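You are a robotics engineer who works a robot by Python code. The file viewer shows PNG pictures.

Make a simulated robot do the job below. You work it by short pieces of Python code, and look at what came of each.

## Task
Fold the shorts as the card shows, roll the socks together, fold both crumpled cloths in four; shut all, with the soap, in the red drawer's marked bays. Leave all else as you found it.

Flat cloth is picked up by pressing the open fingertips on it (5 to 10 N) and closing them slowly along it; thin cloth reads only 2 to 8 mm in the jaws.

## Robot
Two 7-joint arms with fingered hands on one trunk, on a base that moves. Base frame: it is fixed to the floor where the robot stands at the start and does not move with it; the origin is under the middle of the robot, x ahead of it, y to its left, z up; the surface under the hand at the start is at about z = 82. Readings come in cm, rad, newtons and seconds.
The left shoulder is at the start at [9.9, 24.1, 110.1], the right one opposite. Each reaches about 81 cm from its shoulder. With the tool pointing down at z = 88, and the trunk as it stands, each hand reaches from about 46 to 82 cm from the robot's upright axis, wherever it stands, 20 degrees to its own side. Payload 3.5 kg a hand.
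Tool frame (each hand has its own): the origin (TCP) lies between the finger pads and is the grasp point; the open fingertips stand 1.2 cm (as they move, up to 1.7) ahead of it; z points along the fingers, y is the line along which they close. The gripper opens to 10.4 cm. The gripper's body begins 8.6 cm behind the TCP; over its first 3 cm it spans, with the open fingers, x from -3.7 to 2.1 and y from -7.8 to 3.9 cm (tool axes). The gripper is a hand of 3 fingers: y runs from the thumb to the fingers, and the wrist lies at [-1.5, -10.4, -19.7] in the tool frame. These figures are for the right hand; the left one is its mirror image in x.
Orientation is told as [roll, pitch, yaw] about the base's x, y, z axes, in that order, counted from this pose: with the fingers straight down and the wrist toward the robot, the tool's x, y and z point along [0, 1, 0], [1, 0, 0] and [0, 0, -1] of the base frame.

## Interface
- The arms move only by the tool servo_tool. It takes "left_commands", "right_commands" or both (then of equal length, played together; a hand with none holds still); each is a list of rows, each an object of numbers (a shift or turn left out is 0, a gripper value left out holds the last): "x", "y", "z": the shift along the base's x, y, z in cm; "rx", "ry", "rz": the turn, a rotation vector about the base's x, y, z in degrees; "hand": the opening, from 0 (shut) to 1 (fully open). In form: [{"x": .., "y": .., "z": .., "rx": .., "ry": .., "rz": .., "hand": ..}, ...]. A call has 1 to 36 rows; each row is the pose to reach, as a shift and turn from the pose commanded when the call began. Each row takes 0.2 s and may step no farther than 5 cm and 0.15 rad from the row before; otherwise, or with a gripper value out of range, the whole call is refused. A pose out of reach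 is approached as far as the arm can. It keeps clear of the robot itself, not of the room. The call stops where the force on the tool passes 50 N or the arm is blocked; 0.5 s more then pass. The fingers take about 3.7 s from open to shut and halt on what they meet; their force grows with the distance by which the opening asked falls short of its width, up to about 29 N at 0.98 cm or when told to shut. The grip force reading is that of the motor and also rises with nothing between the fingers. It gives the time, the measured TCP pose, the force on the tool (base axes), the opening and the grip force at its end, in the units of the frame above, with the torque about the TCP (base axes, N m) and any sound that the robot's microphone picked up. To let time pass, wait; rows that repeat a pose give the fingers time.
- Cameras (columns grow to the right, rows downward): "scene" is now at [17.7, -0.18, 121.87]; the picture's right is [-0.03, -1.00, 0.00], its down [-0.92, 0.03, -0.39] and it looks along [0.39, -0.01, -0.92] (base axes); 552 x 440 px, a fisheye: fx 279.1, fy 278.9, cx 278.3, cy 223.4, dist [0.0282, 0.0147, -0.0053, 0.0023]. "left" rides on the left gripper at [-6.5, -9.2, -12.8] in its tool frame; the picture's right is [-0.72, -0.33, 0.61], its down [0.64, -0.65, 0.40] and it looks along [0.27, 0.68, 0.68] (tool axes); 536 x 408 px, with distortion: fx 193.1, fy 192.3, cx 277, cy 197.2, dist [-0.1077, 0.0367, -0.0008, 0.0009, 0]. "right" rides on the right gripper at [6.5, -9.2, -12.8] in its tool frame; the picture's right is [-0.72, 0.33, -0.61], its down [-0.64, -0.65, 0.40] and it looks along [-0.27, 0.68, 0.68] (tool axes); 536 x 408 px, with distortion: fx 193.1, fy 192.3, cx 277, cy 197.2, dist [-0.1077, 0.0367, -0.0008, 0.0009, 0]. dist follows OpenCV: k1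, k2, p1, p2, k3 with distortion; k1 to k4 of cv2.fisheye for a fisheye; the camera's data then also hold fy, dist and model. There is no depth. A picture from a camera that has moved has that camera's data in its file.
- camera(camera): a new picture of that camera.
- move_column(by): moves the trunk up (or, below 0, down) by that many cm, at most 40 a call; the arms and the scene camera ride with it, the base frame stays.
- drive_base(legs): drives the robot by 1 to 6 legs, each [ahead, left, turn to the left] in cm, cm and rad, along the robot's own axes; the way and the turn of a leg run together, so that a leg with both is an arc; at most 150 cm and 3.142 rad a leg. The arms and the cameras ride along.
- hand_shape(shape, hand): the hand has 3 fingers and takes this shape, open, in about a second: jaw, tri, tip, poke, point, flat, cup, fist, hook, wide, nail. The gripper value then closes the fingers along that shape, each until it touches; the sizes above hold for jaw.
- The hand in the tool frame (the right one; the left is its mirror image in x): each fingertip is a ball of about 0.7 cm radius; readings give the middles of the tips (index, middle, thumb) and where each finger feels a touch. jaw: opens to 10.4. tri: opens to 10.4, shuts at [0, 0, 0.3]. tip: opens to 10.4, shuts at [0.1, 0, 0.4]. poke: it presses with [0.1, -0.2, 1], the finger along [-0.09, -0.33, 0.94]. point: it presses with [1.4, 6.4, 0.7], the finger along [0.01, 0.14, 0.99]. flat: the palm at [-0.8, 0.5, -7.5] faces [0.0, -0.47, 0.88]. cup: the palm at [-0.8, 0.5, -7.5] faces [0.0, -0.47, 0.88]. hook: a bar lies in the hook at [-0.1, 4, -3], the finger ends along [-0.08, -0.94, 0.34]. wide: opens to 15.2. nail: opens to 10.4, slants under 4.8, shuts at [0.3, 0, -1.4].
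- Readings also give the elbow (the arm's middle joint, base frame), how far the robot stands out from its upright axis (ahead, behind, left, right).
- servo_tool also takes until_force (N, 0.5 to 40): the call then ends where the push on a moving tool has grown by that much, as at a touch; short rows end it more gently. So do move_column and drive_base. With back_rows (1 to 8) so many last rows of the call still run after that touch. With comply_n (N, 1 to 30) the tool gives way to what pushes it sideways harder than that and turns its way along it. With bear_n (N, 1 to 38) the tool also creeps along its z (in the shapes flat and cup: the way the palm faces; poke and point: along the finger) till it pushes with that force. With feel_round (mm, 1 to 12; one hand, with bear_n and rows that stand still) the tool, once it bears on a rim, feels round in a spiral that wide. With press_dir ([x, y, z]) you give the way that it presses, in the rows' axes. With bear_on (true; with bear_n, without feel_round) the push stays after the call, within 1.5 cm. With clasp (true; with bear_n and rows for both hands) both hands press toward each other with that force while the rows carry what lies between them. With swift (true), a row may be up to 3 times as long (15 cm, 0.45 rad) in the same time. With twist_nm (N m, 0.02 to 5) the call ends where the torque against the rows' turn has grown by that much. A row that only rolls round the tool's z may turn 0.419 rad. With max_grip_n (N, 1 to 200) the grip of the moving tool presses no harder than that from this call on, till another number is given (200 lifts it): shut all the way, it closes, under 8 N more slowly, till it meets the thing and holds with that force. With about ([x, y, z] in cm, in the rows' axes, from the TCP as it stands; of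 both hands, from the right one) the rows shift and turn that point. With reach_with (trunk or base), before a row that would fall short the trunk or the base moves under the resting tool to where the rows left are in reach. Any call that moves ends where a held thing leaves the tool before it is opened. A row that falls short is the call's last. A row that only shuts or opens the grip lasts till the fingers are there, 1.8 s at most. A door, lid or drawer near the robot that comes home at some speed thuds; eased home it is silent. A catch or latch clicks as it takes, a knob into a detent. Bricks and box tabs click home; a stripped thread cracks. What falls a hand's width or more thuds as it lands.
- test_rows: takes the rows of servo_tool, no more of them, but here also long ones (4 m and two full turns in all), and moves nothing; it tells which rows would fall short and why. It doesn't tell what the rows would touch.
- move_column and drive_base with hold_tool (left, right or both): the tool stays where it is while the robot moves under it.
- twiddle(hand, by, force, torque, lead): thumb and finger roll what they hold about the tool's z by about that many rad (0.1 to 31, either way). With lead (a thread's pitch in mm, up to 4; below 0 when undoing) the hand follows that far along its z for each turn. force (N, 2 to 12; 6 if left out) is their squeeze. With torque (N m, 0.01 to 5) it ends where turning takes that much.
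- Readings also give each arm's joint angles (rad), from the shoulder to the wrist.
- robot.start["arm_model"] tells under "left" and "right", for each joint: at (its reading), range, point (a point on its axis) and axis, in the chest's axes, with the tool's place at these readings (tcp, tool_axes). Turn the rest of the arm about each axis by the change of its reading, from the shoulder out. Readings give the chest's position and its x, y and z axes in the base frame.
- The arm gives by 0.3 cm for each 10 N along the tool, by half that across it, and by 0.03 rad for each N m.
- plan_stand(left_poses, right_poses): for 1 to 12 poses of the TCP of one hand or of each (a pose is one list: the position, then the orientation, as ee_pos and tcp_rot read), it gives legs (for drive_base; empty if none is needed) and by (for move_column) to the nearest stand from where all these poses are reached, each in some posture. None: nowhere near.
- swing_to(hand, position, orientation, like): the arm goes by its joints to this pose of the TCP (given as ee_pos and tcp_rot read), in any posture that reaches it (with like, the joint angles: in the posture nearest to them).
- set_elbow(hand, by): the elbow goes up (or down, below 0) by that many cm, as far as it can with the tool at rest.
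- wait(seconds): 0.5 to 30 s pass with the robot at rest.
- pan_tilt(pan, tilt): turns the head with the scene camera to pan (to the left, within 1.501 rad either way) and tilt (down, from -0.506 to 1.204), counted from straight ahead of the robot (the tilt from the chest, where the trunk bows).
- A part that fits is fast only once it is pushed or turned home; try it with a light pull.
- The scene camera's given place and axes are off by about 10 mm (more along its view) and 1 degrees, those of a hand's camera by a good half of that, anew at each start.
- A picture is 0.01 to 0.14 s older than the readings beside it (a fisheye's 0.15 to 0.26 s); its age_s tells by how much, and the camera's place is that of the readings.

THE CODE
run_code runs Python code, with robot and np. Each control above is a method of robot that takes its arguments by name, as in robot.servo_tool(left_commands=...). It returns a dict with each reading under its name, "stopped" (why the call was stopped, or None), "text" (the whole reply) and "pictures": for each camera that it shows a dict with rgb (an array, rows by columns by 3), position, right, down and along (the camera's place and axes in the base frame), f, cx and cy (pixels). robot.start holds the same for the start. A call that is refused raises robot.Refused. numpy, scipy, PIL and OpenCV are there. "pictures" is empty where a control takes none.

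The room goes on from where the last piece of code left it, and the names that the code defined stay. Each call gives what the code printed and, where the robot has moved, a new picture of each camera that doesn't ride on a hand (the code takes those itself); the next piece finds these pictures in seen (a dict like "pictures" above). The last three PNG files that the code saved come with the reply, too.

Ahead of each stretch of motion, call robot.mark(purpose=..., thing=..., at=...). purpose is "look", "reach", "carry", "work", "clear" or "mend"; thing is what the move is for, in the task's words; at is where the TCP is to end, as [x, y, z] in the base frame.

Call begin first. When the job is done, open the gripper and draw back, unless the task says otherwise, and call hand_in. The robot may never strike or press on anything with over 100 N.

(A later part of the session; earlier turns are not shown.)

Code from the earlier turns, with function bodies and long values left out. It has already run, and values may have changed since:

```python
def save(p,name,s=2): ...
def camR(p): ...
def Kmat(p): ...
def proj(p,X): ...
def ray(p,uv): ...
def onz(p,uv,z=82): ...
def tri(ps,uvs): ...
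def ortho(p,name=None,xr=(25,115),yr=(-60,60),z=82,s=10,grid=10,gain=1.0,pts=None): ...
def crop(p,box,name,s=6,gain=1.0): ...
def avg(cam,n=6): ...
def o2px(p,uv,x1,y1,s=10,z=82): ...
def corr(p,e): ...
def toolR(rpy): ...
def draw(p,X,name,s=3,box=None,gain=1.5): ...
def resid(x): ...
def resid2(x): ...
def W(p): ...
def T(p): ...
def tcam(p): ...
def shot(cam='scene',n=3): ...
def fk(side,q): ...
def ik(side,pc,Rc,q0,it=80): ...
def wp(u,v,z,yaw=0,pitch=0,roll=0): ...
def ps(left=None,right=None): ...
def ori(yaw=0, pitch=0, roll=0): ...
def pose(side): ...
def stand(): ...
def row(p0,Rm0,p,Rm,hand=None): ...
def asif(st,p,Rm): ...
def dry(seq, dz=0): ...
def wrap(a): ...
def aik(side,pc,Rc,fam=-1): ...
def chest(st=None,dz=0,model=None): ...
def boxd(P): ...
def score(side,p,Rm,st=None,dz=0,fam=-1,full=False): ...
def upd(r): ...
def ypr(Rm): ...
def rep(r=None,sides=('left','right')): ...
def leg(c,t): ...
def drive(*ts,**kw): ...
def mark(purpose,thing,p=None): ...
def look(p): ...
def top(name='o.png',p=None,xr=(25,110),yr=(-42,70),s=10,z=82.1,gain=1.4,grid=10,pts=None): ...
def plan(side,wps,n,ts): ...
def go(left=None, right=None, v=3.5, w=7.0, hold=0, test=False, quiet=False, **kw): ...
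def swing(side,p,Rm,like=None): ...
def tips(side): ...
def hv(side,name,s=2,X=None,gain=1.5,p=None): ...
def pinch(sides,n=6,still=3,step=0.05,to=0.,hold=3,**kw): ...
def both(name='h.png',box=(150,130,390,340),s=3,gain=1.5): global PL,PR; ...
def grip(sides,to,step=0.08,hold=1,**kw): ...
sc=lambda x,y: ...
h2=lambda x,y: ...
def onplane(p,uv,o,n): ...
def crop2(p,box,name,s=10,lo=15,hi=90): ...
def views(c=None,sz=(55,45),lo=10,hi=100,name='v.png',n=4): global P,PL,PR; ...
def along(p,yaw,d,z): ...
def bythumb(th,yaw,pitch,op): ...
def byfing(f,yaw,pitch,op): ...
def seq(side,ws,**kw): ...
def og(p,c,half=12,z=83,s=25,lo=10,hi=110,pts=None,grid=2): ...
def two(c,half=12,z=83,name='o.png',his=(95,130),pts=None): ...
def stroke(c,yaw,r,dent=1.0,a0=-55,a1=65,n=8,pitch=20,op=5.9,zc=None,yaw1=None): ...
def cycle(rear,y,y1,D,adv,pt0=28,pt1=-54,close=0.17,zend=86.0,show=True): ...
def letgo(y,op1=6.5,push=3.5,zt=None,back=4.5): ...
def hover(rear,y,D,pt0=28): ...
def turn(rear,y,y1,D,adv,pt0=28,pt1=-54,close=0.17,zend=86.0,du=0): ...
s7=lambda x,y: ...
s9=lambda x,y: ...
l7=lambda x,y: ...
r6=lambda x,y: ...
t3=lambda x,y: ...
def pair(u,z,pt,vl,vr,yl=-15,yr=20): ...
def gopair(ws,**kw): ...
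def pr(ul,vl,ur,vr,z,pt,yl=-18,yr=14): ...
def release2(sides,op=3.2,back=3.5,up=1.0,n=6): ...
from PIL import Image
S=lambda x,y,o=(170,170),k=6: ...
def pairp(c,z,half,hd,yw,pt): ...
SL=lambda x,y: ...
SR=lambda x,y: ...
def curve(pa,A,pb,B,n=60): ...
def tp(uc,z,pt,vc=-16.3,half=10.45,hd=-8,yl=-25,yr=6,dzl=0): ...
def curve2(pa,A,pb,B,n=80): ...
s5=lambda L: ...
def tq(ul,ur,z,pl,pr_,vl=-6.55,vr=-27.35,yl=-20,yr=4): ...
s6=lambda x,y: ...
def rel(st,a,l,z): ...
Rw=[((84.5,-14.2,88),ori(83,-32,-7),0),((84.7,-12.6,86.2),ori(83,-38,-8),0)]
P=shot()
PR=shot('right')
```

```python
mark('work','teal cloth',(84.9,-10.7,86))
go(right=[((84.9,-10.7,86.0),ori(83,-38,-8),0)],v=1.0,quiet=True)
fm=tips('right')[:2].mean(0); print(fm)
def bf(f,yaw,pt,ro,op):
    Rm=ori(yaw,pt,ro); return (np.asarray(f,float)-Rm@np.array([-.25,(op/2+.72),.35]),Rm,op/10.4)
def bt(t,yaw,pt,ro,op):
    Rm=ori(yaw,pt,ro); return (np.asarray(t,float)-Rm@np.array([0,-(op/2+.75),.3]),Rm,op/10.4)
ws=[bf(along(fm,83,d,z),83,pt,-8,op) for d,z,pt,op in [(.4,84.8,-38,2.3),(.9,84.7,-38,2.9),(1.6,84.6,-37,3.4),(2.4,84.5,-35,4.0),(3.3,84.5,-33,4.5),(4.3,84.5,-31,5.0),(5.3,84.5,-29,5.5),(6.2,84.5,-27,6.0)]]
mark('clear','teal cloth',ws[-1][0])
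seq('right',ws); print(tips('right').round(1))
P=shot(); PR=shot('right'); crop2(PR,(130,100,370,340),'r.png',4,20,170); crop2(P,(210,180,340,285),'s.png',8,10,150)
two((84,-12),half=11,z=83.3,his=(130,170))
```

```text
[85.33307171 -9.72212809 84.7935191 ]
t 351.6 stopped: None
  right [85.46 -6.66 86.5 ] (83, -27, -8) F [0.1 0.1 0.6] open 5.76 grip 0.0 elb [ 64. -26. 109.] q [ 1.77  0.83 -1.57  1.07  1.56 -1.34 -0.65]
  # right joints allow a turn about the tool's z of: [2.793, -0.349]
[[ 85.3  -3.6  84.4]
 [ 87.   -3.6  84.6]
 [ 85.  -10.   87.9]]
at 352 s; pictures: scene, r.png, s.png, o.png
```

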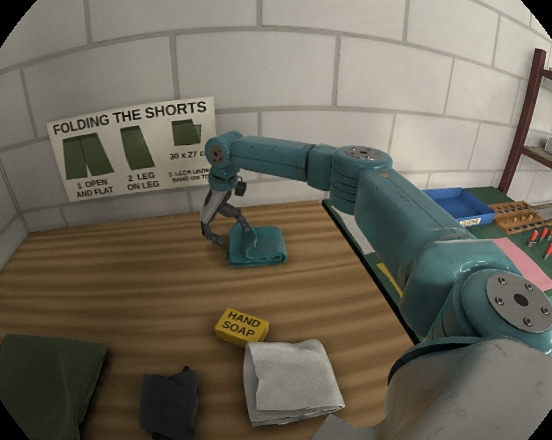

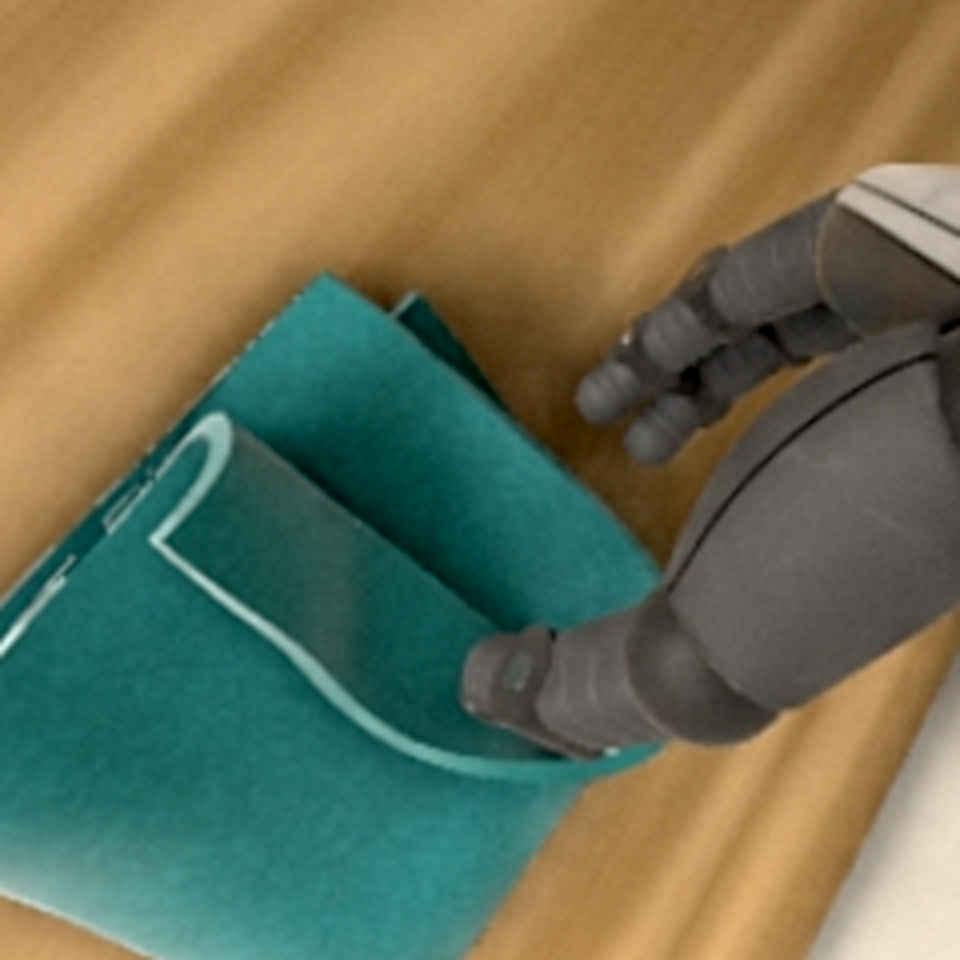

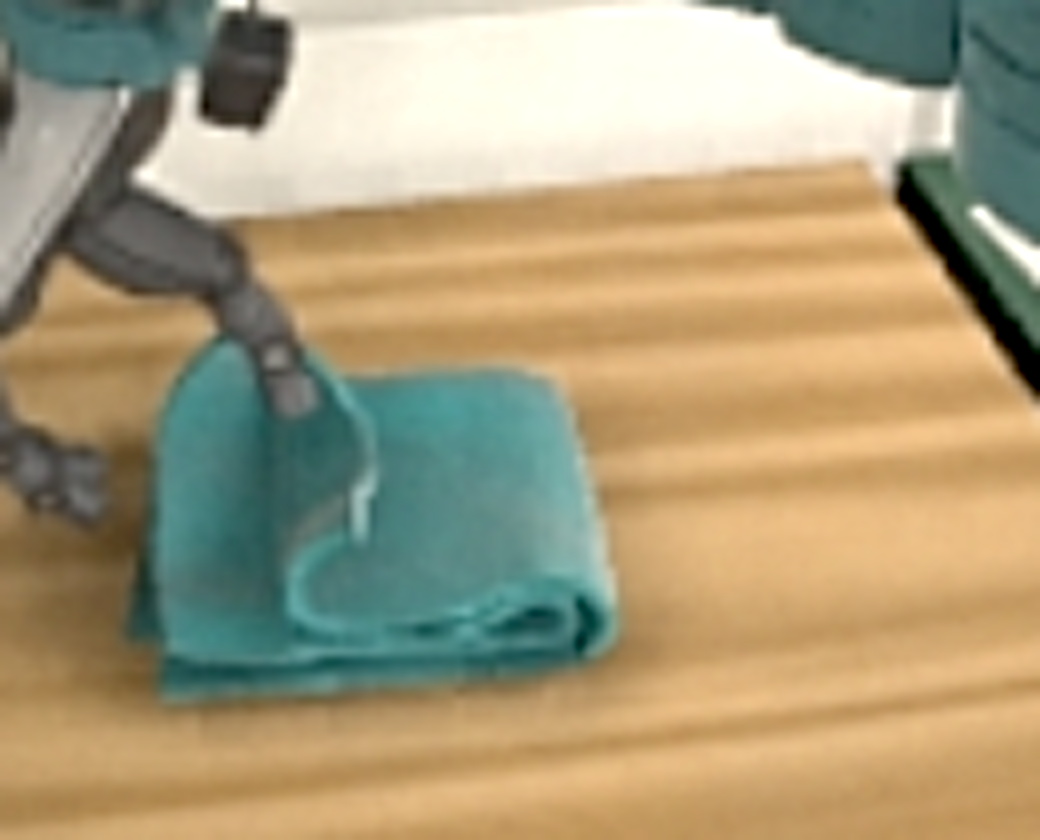

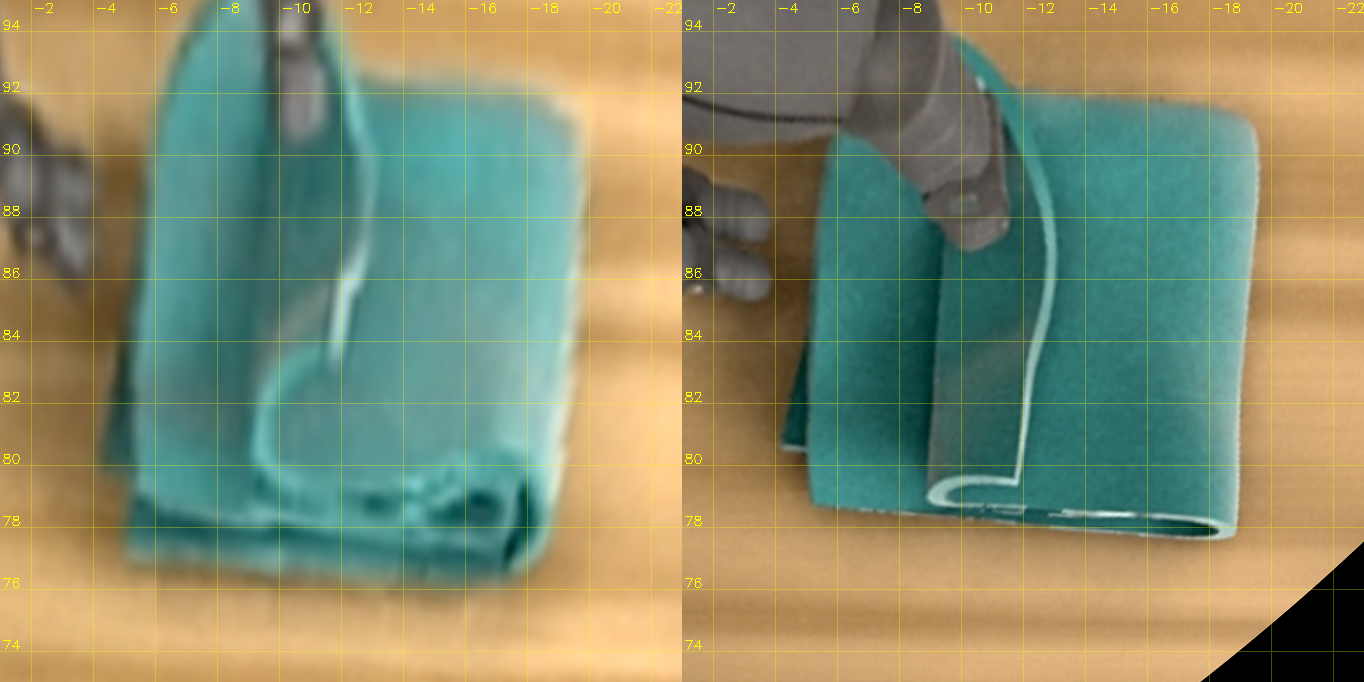

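```python
s8=lambda x,y:S(x,y,(210,180),8); r4=lambda x,y:S(x,y,(130,100),4)
print('corner',tri([P,PR],[s8(360,540),r4(152,540)]),'inner',tri([P,PR],[s8(168,655),r4(325,272)]))
ws=[bt(t,83,pt,-6,op) for t,pt,op in [((84.3,-11.6,88.6),-21,6),((83.5,-13.4,88.6),-14,6),((82.8,-14.7,87.6),-7,6),((82.4,-14.9,86.2),-1,6),((82.3,-14.4,85.1),4,6),((82.3,-13,84.7),5,6),((82.4,-11.5,84.6),5,6),((82.5,-10,84.55),5,6),((82.6,-8.5,84.5),5,6),((82.7,-7.1,84.4),5,6),((82.8,-5.9,84.35),5,6),((82.8,-5.5,85.4),5,5.6),((82.8,-6.5,87.5),5,5.2)]]
mark('work','teal cloth',ws[-3][0])
seq('right',ws); print(tips('right').round(1))
P=shot(); PR=shot('right'); hv('right','r.png',p=PR); crop2(P,(210,180,340,285),'s.png',8,10,150)
two((84,-12),half=11,z=83.3,his=(130,170))
```

```text
corner (array([ 79.04698467, -11.24851597,  86.721549  ]), [0.05581657970016037, 0.05581657970015582]) inner (array([78.71158547, -5.34654371, 83.60442004]), [0.0849486397861086, 0.0849486397861126])
t 354.9 stopped: None
  right [83.13 -3.25 88.09] (83, 5, -6) F [0.  0.4 0.1] open 5.06 grip 0.1 elb [ 62. -35. 108.] q [ 1.65  1.14 -1.46  1.4   1.89 -0.88 -0.72]
  # right joints allow a turn about the tool's z of: [3.491, -1.047]
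[[83.   0.  88. ]
 [84.6 -0.  88.1]
 [82.8 -6.3 87.5]]
at 355 s; pictures: scene, r.png, s.png, o.png
```

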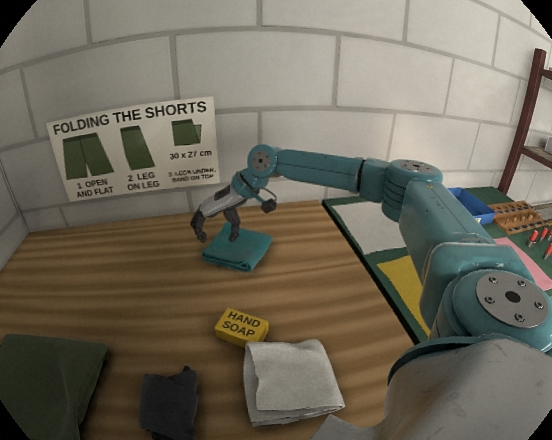

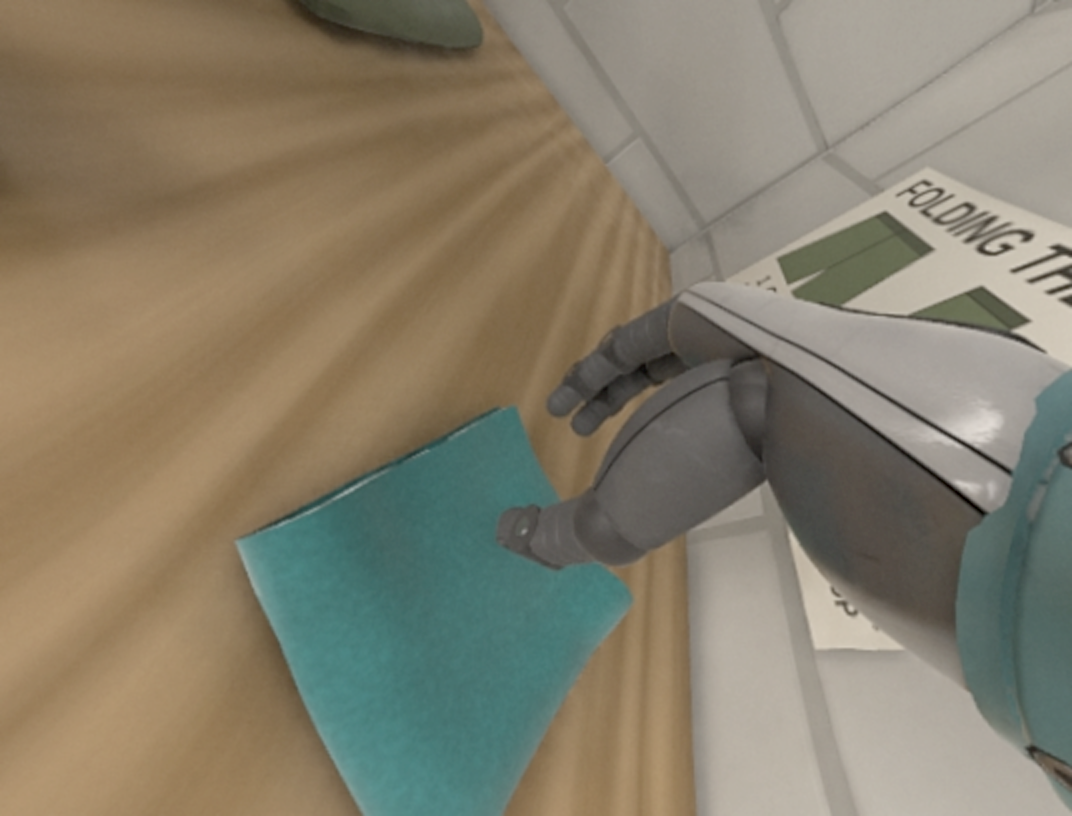

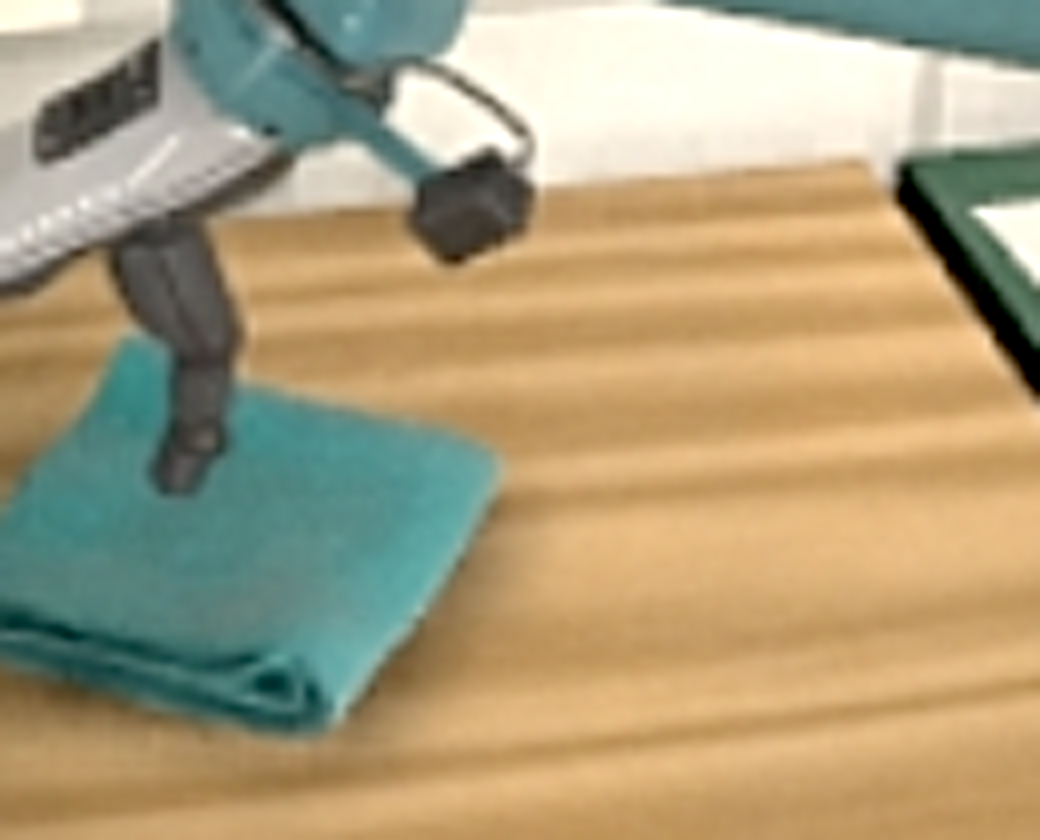

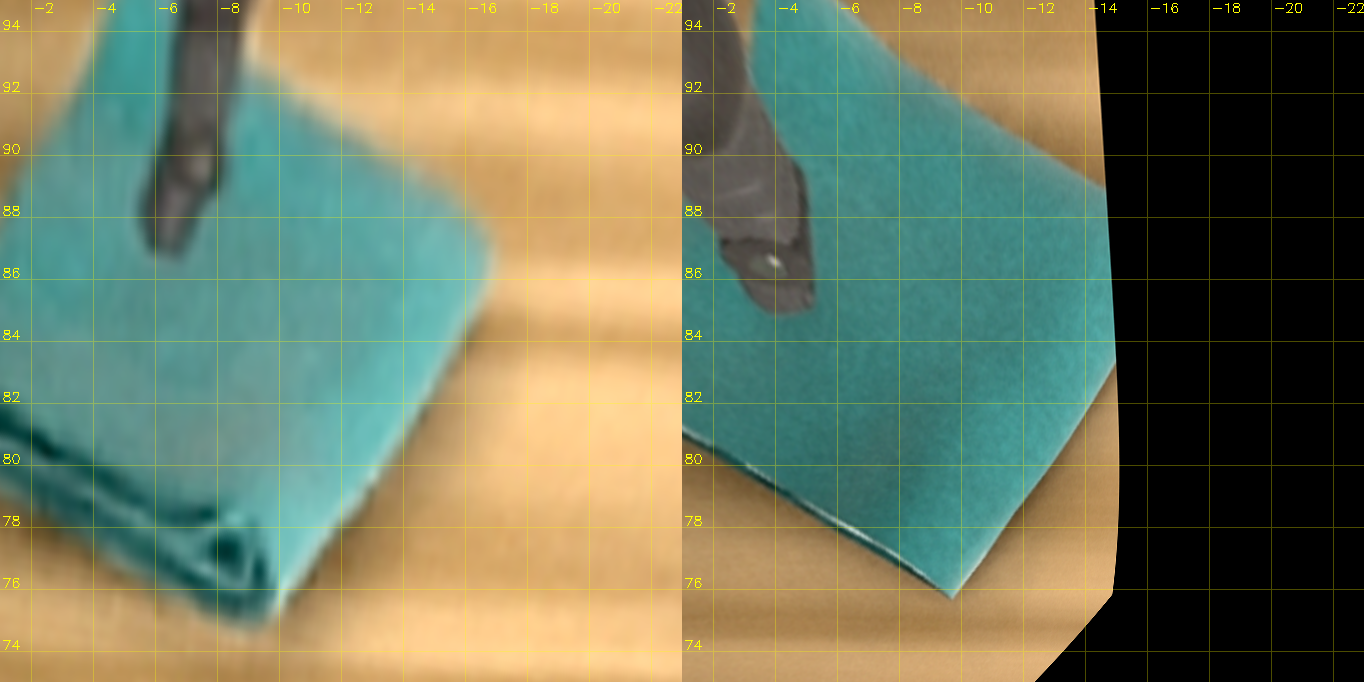

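```python
P=shot(n=8); crop2(P,(190,210,285,285),'s.png',11,10,140)
PL=shot('left'); hv('left','l.png',p=PL)
print(onz(PR,[h2(236,543),h2(516,406),h2(633,600)],83.5).round(1))
two((85,-7),half=12,z=83.3,his=(130,170))
```

```text
[[75.7 -9.8 83.5]
 [83.5  2.6 83.5]
 [96.1 -4.3 83.5]]
at 355 s; pictures: s.png, l.png, o.png
```

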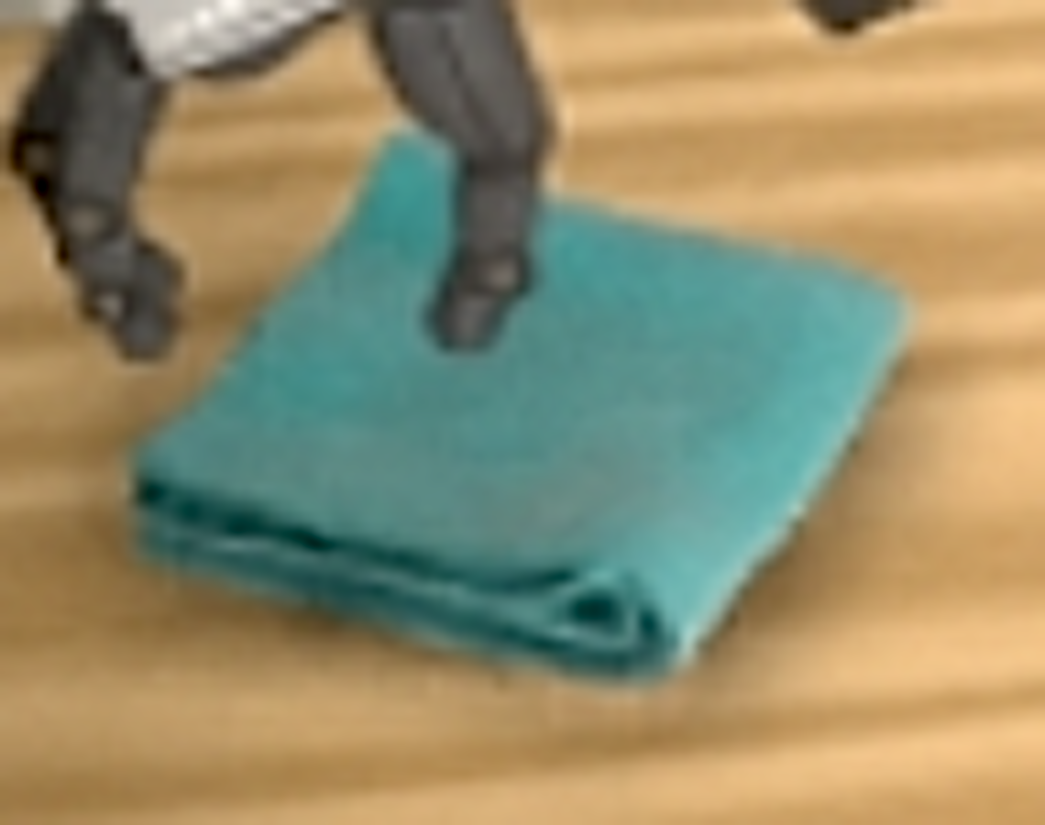

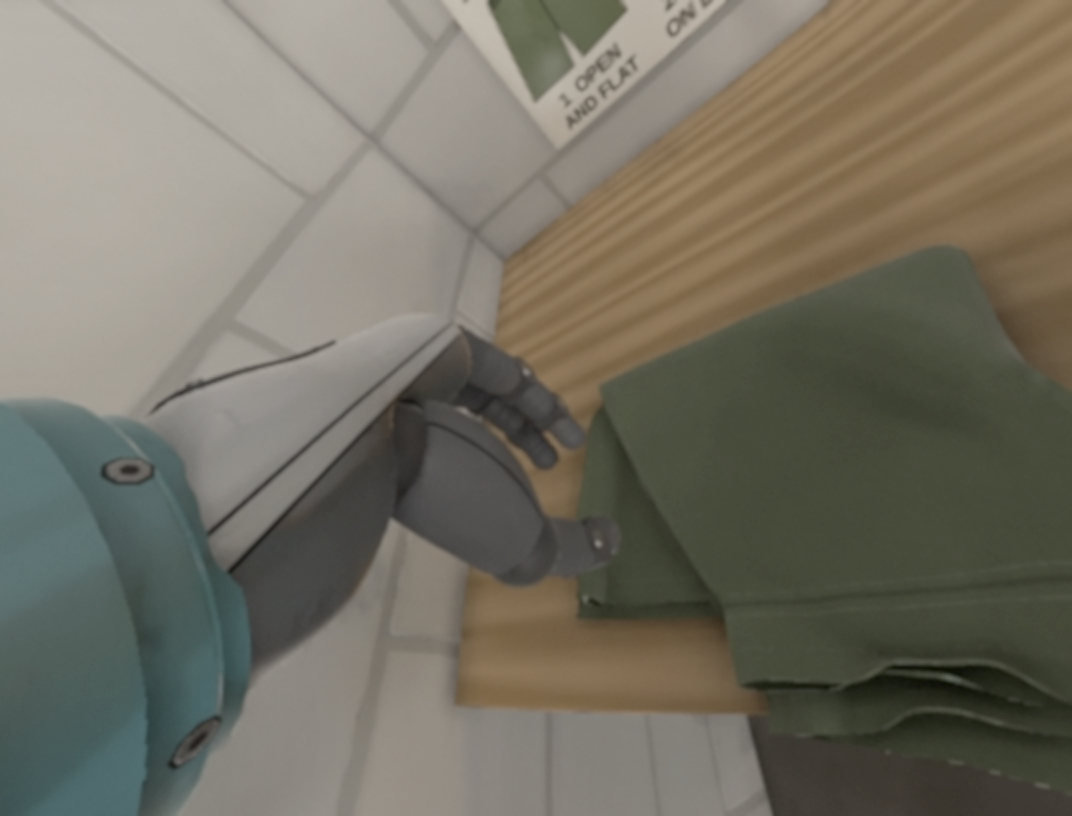

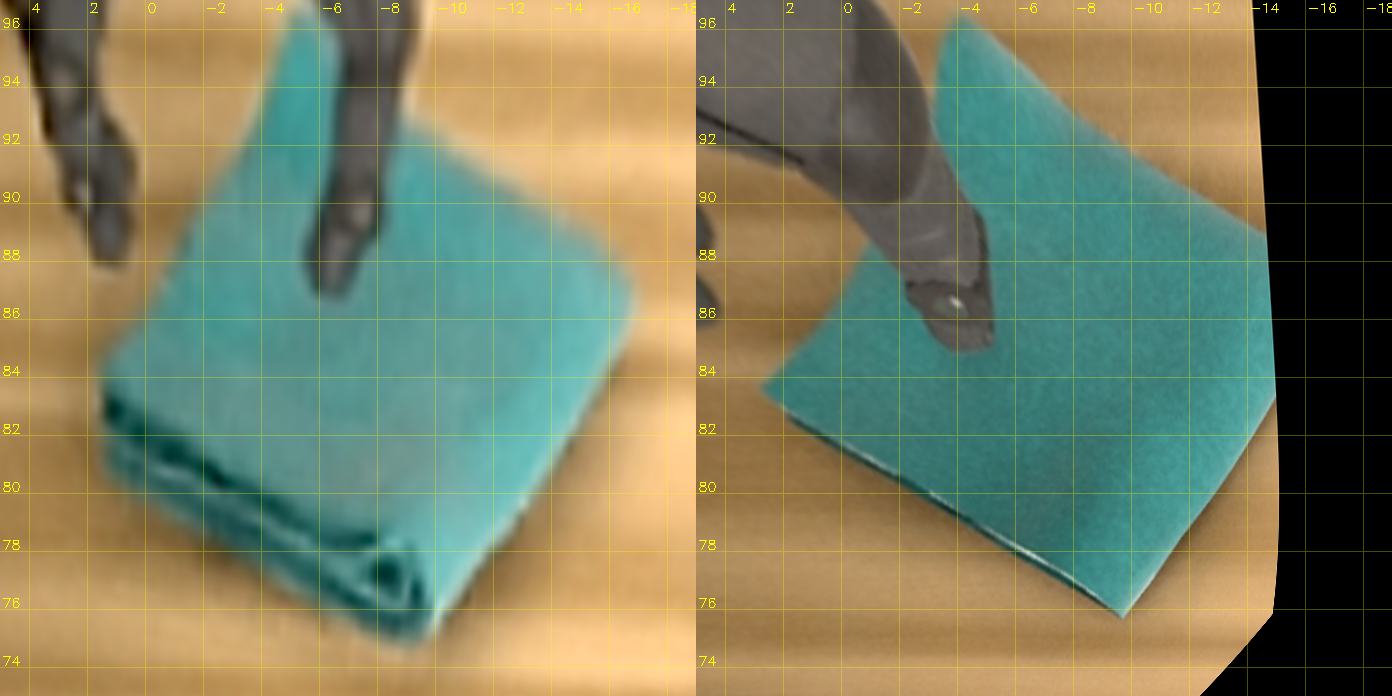

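```python
pT=np.array([81.8,-11.6,83.95]); RT_=ori(58,11,0)
mark('reach','teal cloth',pT)
Rw=[((82.3,-8,88.3),ori(70,8,-3),0.45),(pT+[-.15,-.25,3],RT_,0.44),(pT+[0,0,.15],RT_,0.44)]
if go(right=Rw,test=True): go(right=Rw,v=1.8,w=6,quiet=True)
print(tips('right').round(1))
pinch(('right',),n=4,still=2,max_grip_n=9,step=0.05); print(tips('right').round(1))
P=shot(); PR=shot('right'); hv('right','r.png',p=PR); crop2(P,(190,200,295,285),'s.png',10,10,140)
```

```text
5 rows: every row is in reach
[[ 82.9  -8.7  84.3]
 [ 84.3  -9.8  84.2]
 [ 80.2 -14.1  83.3]]
t 360.4 stopped: None
  right [ 81.84 -11.46  84.  ] (58, 11, 0) F [1.6 0.5 4.8] open 1.89 grip 9.6 elb [ 56. -43. 108.] q [ 1.5   1.45 -1.52  1.7   1.7  -0.5  -0.26]
  # left_mean force: [0.12, 0.18, -0.04] | right_mean force: [0.88, -0.24, 3.49] | right joints allow a turn about the tool's z of: [0.0, 0.0]
[[ 82.1  -9.9  83.8]
 [ 83.6 -10.7  84. ]
 [ 81.2 -12.4  83.7]]
at 360 s; pictures: scene, r.png, s.png
```

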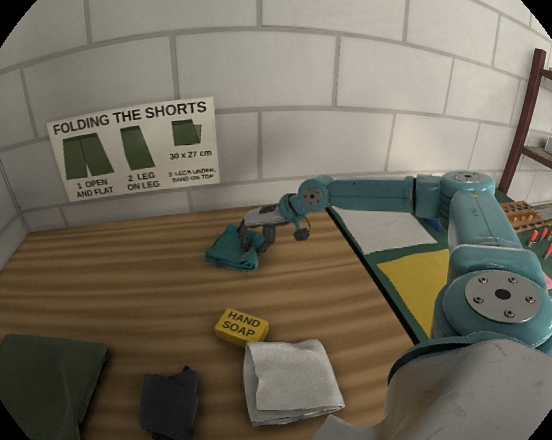

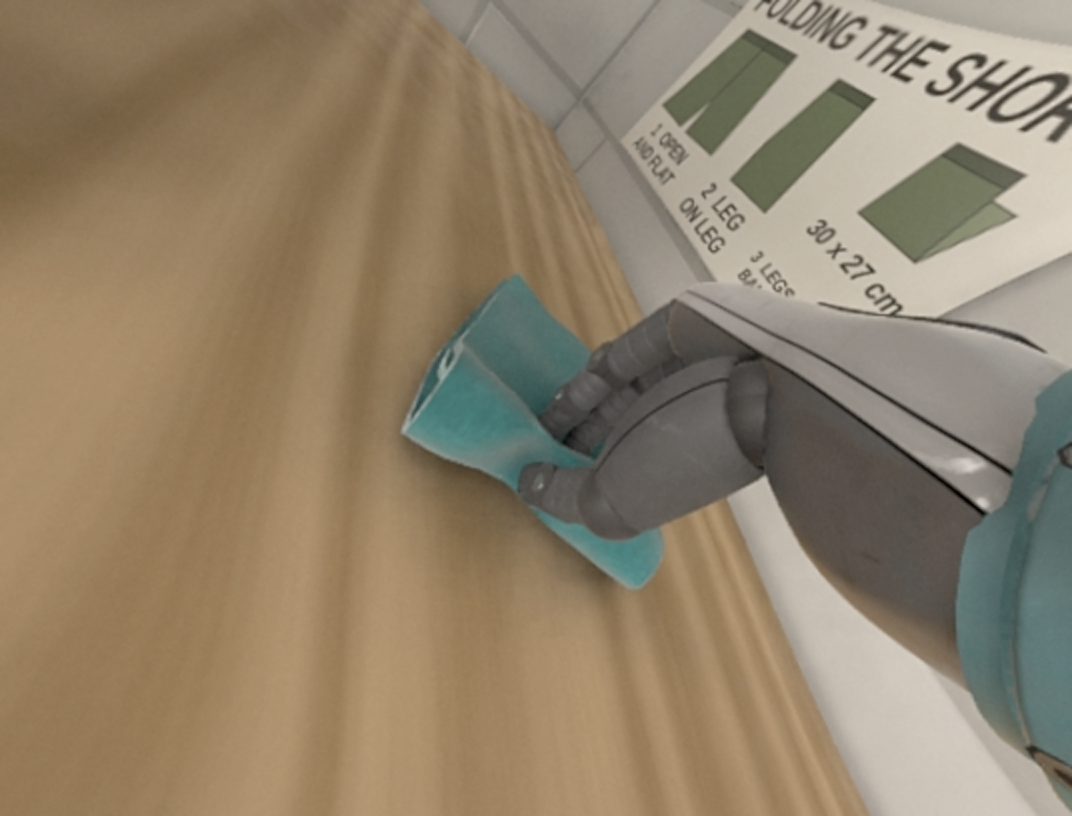

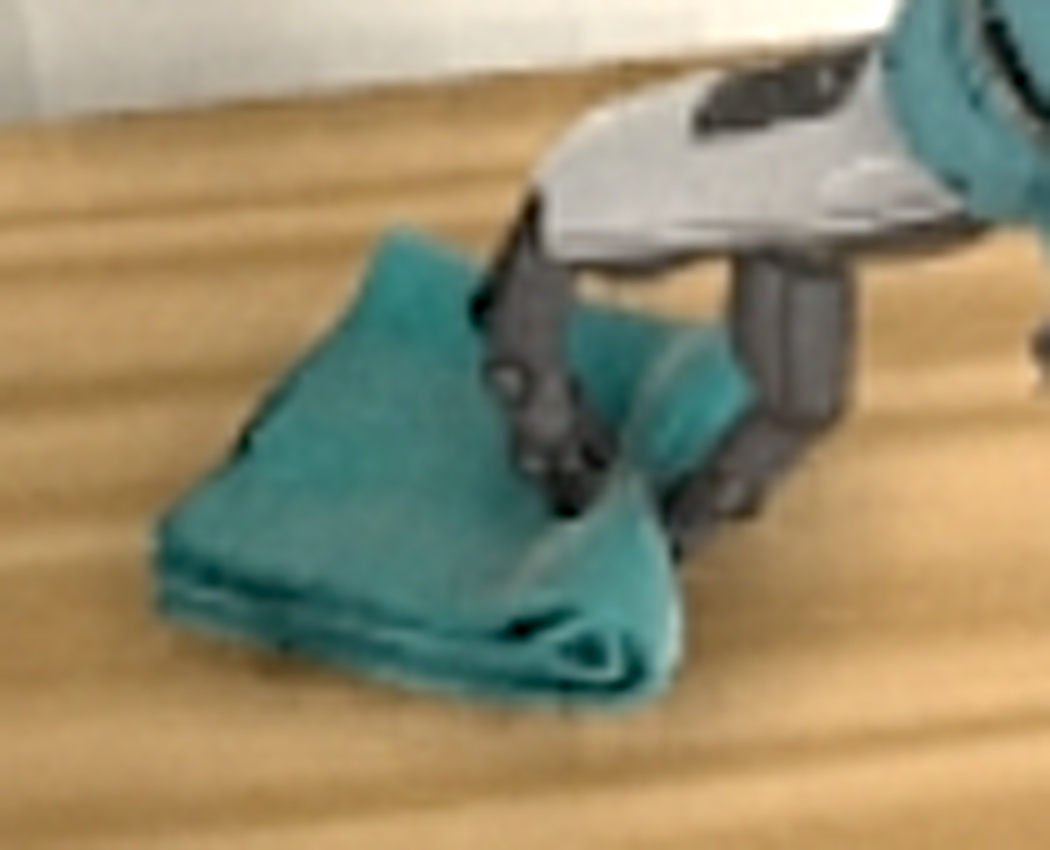

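```python
fm=np.r_[tips('right')[:2].mean(0)[:2],84.0]
def pit(op,dz=1.2): return np.degrees(np.arcsin(dz/(op+1.47)))+.5
ws=[bf(fm+[0,0,.15],58,11,0,op) for op in (2.4,3.0,3.5,4.0,4.5)]+[bf(fm,58,pit(4.7,.9),0,4.7),bf(fm,58,pit(4.7),0,4.7)]
ws+=[bf(fm,58,pit(op),0,op) for op in (4.3,3.9,3.5,3.1,2.7,2.3,2.0,1.7)]
ws+=[(ws[-1][0],ws[-1][1],h) for h in (.11,.05,0,0)]
print(robot.test_rows(right_commands=[row(*pose('right'),w[0],w[1]) for w in ws])['text'].split('\n')[0])
mark('mend','teal cloth',ws[-1][0])
seq('right',ws,max_grip_n=9); print(tips('right').round(1))
P=shot(); PR=shot('right'); hv('right','r.png',p=PR); crop2(P,(190,200,295,285),'s.png',10,10,140)
```

```text
every row is in reach
t 364.8 stopped: None
  right [ 81.81 -11.61  83.67] (58, 23, 0) F [-0.7 -1.1  4.7] open 2.0 grip 9.0 elb [ 55. -45. 108.] q [ 1.36  1.52 -1.51  1.73  2.13 -0.2  -0.71]
  # left_mean force: [0.05, 0.19, -0.4] | right_mean force: [-0.79, -1.1, 4.33] | right joints allow a turn about the tool's z of: [0.0, 0.0]
[[ 82.1 -10.   83.9]
 [ 83.6 -10.8  84. ]
 [ 81.3 -12.5  83. ]]
at 365 s; pictures: scene, r.png, s.png
```

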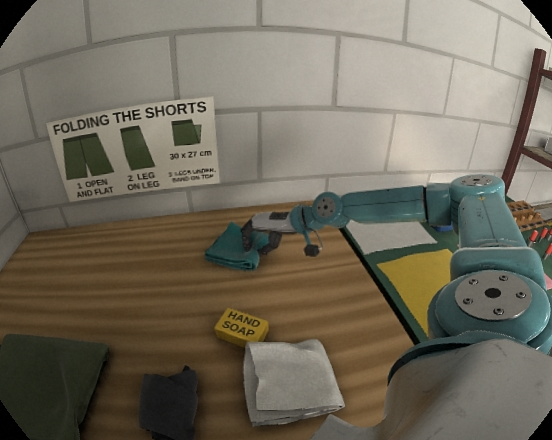

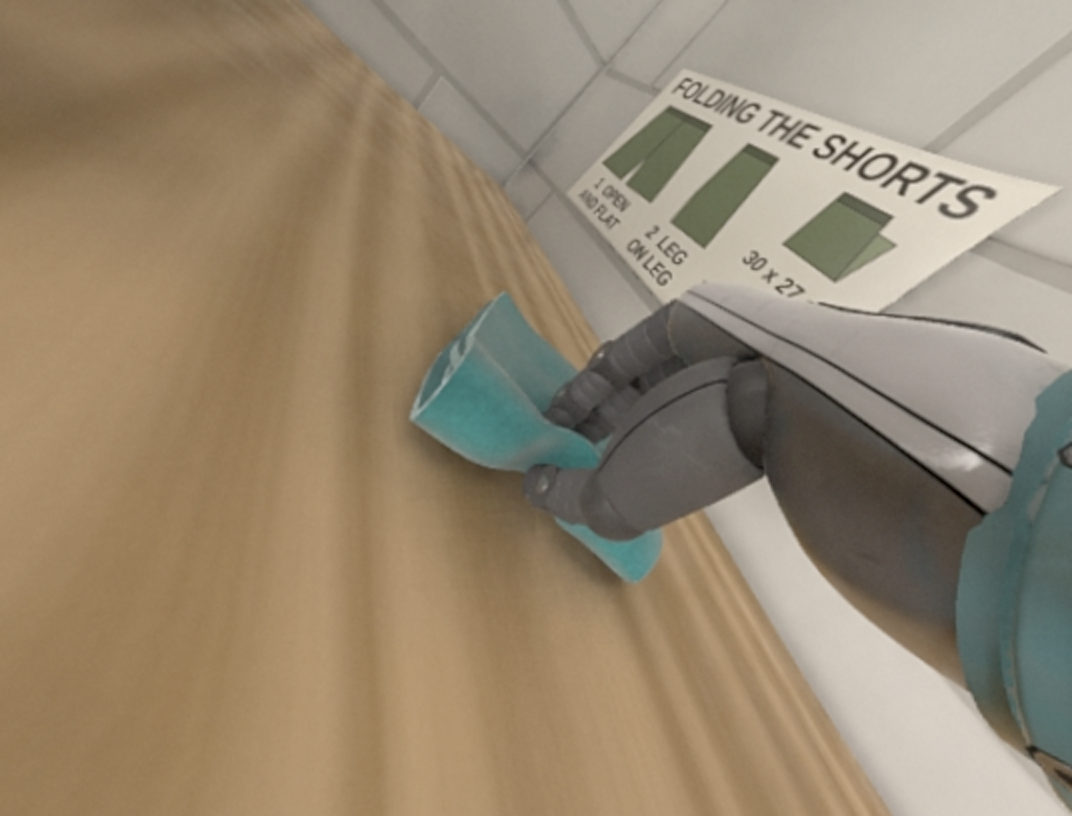

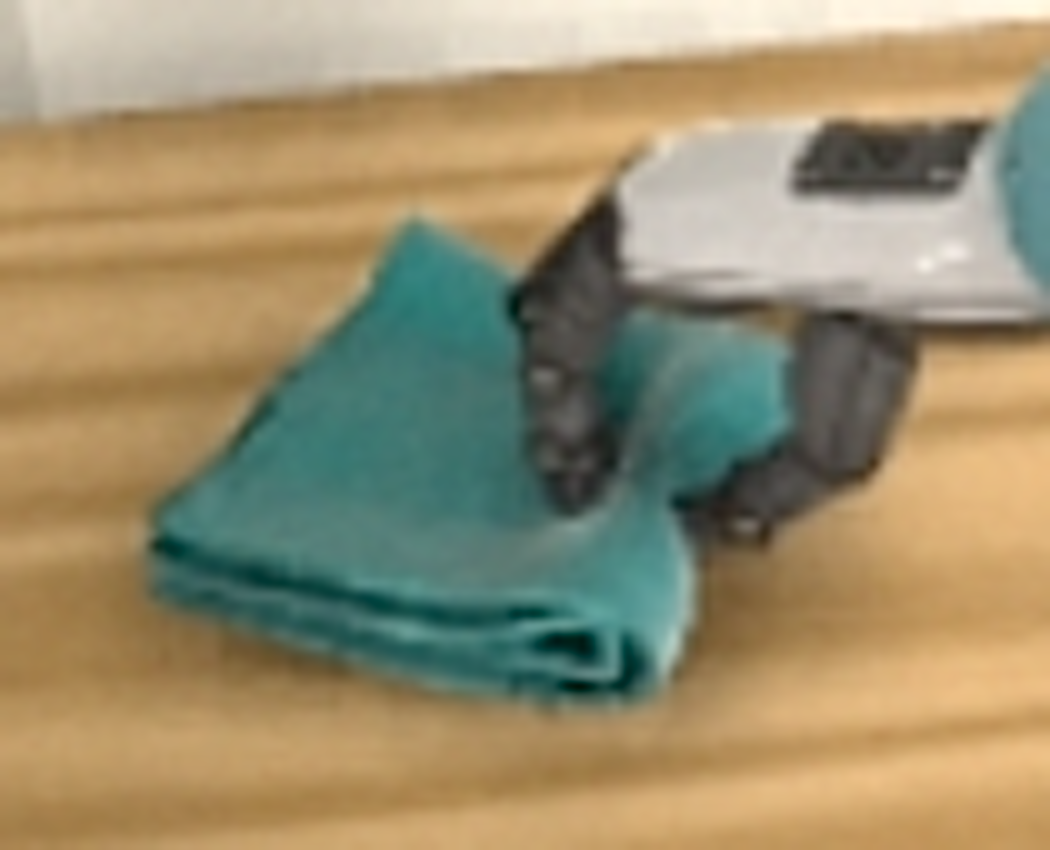

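```python
mark('carry','teal cloth',(66,-14,99))
Rw=[((81.6,-11.8,87),ori(58,25),0),((78,-13,95),ori(56,27),0),((70,-14,100),ori(52,28),0)]
if go(right=Rw,test=True): go(right=Rw,v=2.4,w=6)
P=shot(); PR=shot('right'); hv('right','r.png',p=PR); crop2(P,(200,130,370,290),'s.png',6,10,140)
mark('look','red drawer')
upd(robot.pan_tilt(pan=1.5,tilt=0.8)); PB=shot(); Image.fromarray(np.clip(PB['rgb']*1.5,0,255).astype(np.uint8)).resize((1104,880),Image.LANCZOS).save('b.png')
```

```text
7 rows: every row is in reach
t 367.6 stopped: None
  right [ 69.98 -14.04  99.82] (52, 28, 0) F [ 0.1 -1.4 -0.8] open 1.89 grip 8.7 elb [ 43. -52. 114.] q [ 1.45  2.02 -1.23  2.38  1.42 -0.37  0.3 ]
  # right joints allow a turn about the tool's z of: [0.0, 0.0]
at 372 s; pictures: scene, r.png, s.png, b.png
```

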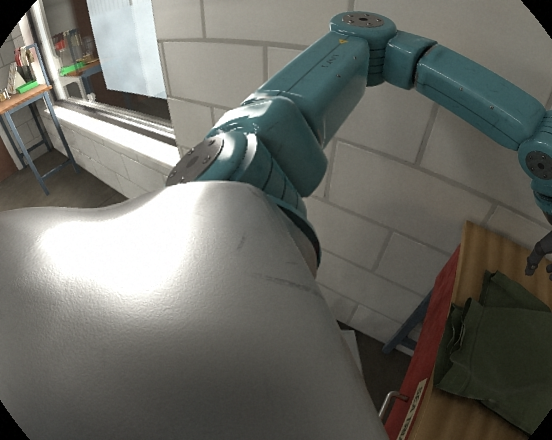

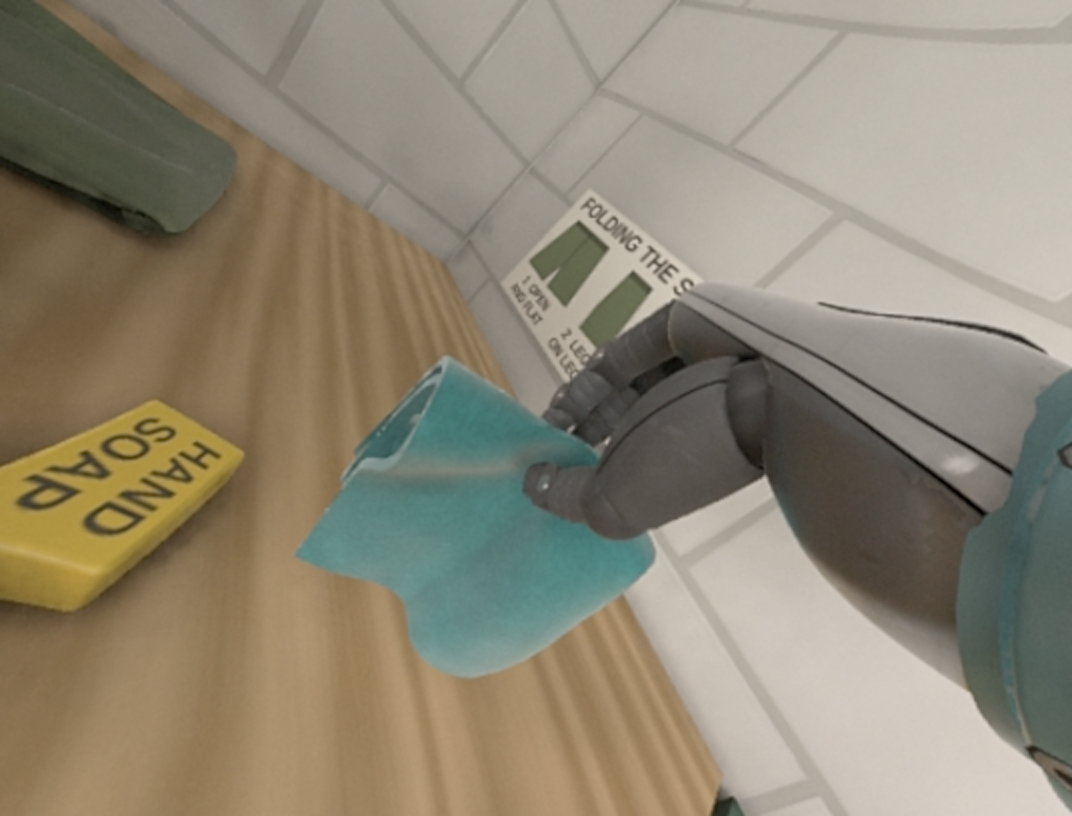

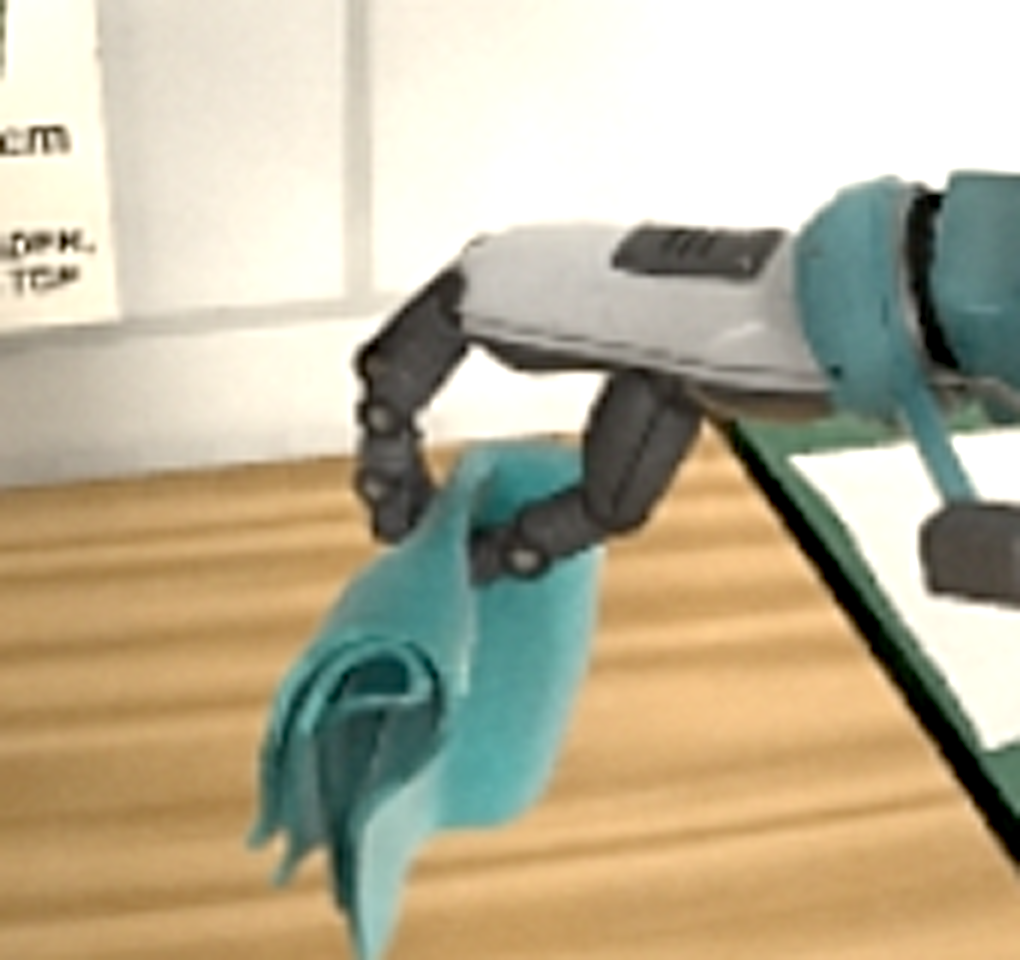

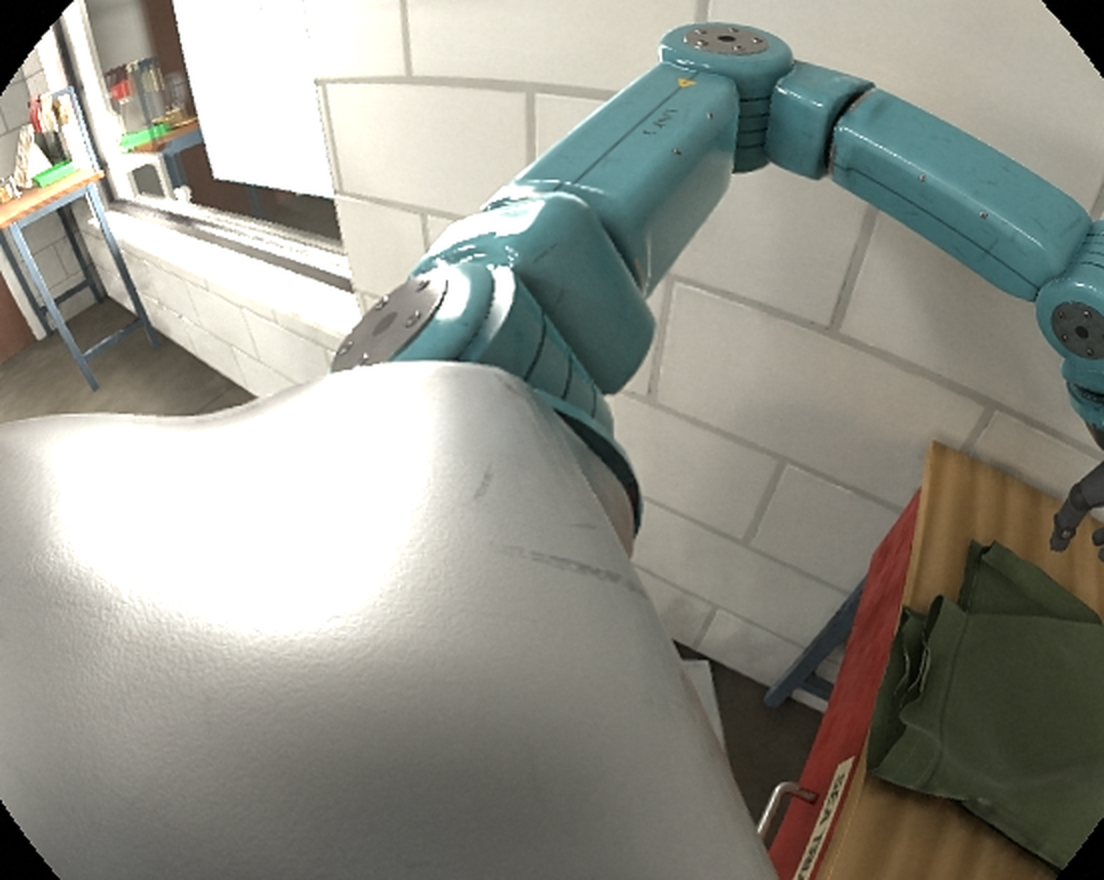

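```python
mark('reach','red drawer',(27,15,76))
r=drive((-25,-11,0)); look((31,8,74)); rep(r)
P=shot(n=6); PL=shot('left',6); hv('left','l.png',p=PL)
x,y=proj(P,(31,15,70))[0].astype(int); crop2(P,(x-50,y-40,x+50,y+30),'s.png',10,10,150); print(x,y)
```

```text
stand [-25.5 -11.1   0.6]
t 374.5 stopped: None
  left [30.23 11.   97.03] (-17, 5, 0) F [ 1.4 -0.4  0. ] open 3.56 grip 0.1 elb [  1.  37. 118.] q [ 2.33  0.99 -2.03  2.03  1.29 -0.9   0.87]
  right [ 19.23 -48.8   99.76] (16, 28, 0) F [-0.9 -1.3 -0.9] open 1.43 grip 8.2 elb [-25. -64. 114.] q [ 1.45  2.01 -1.23  2.38  1.42 -0.37  0.3 ]
245 253
at 377 s; pictures: scene, l.png, s.png
```

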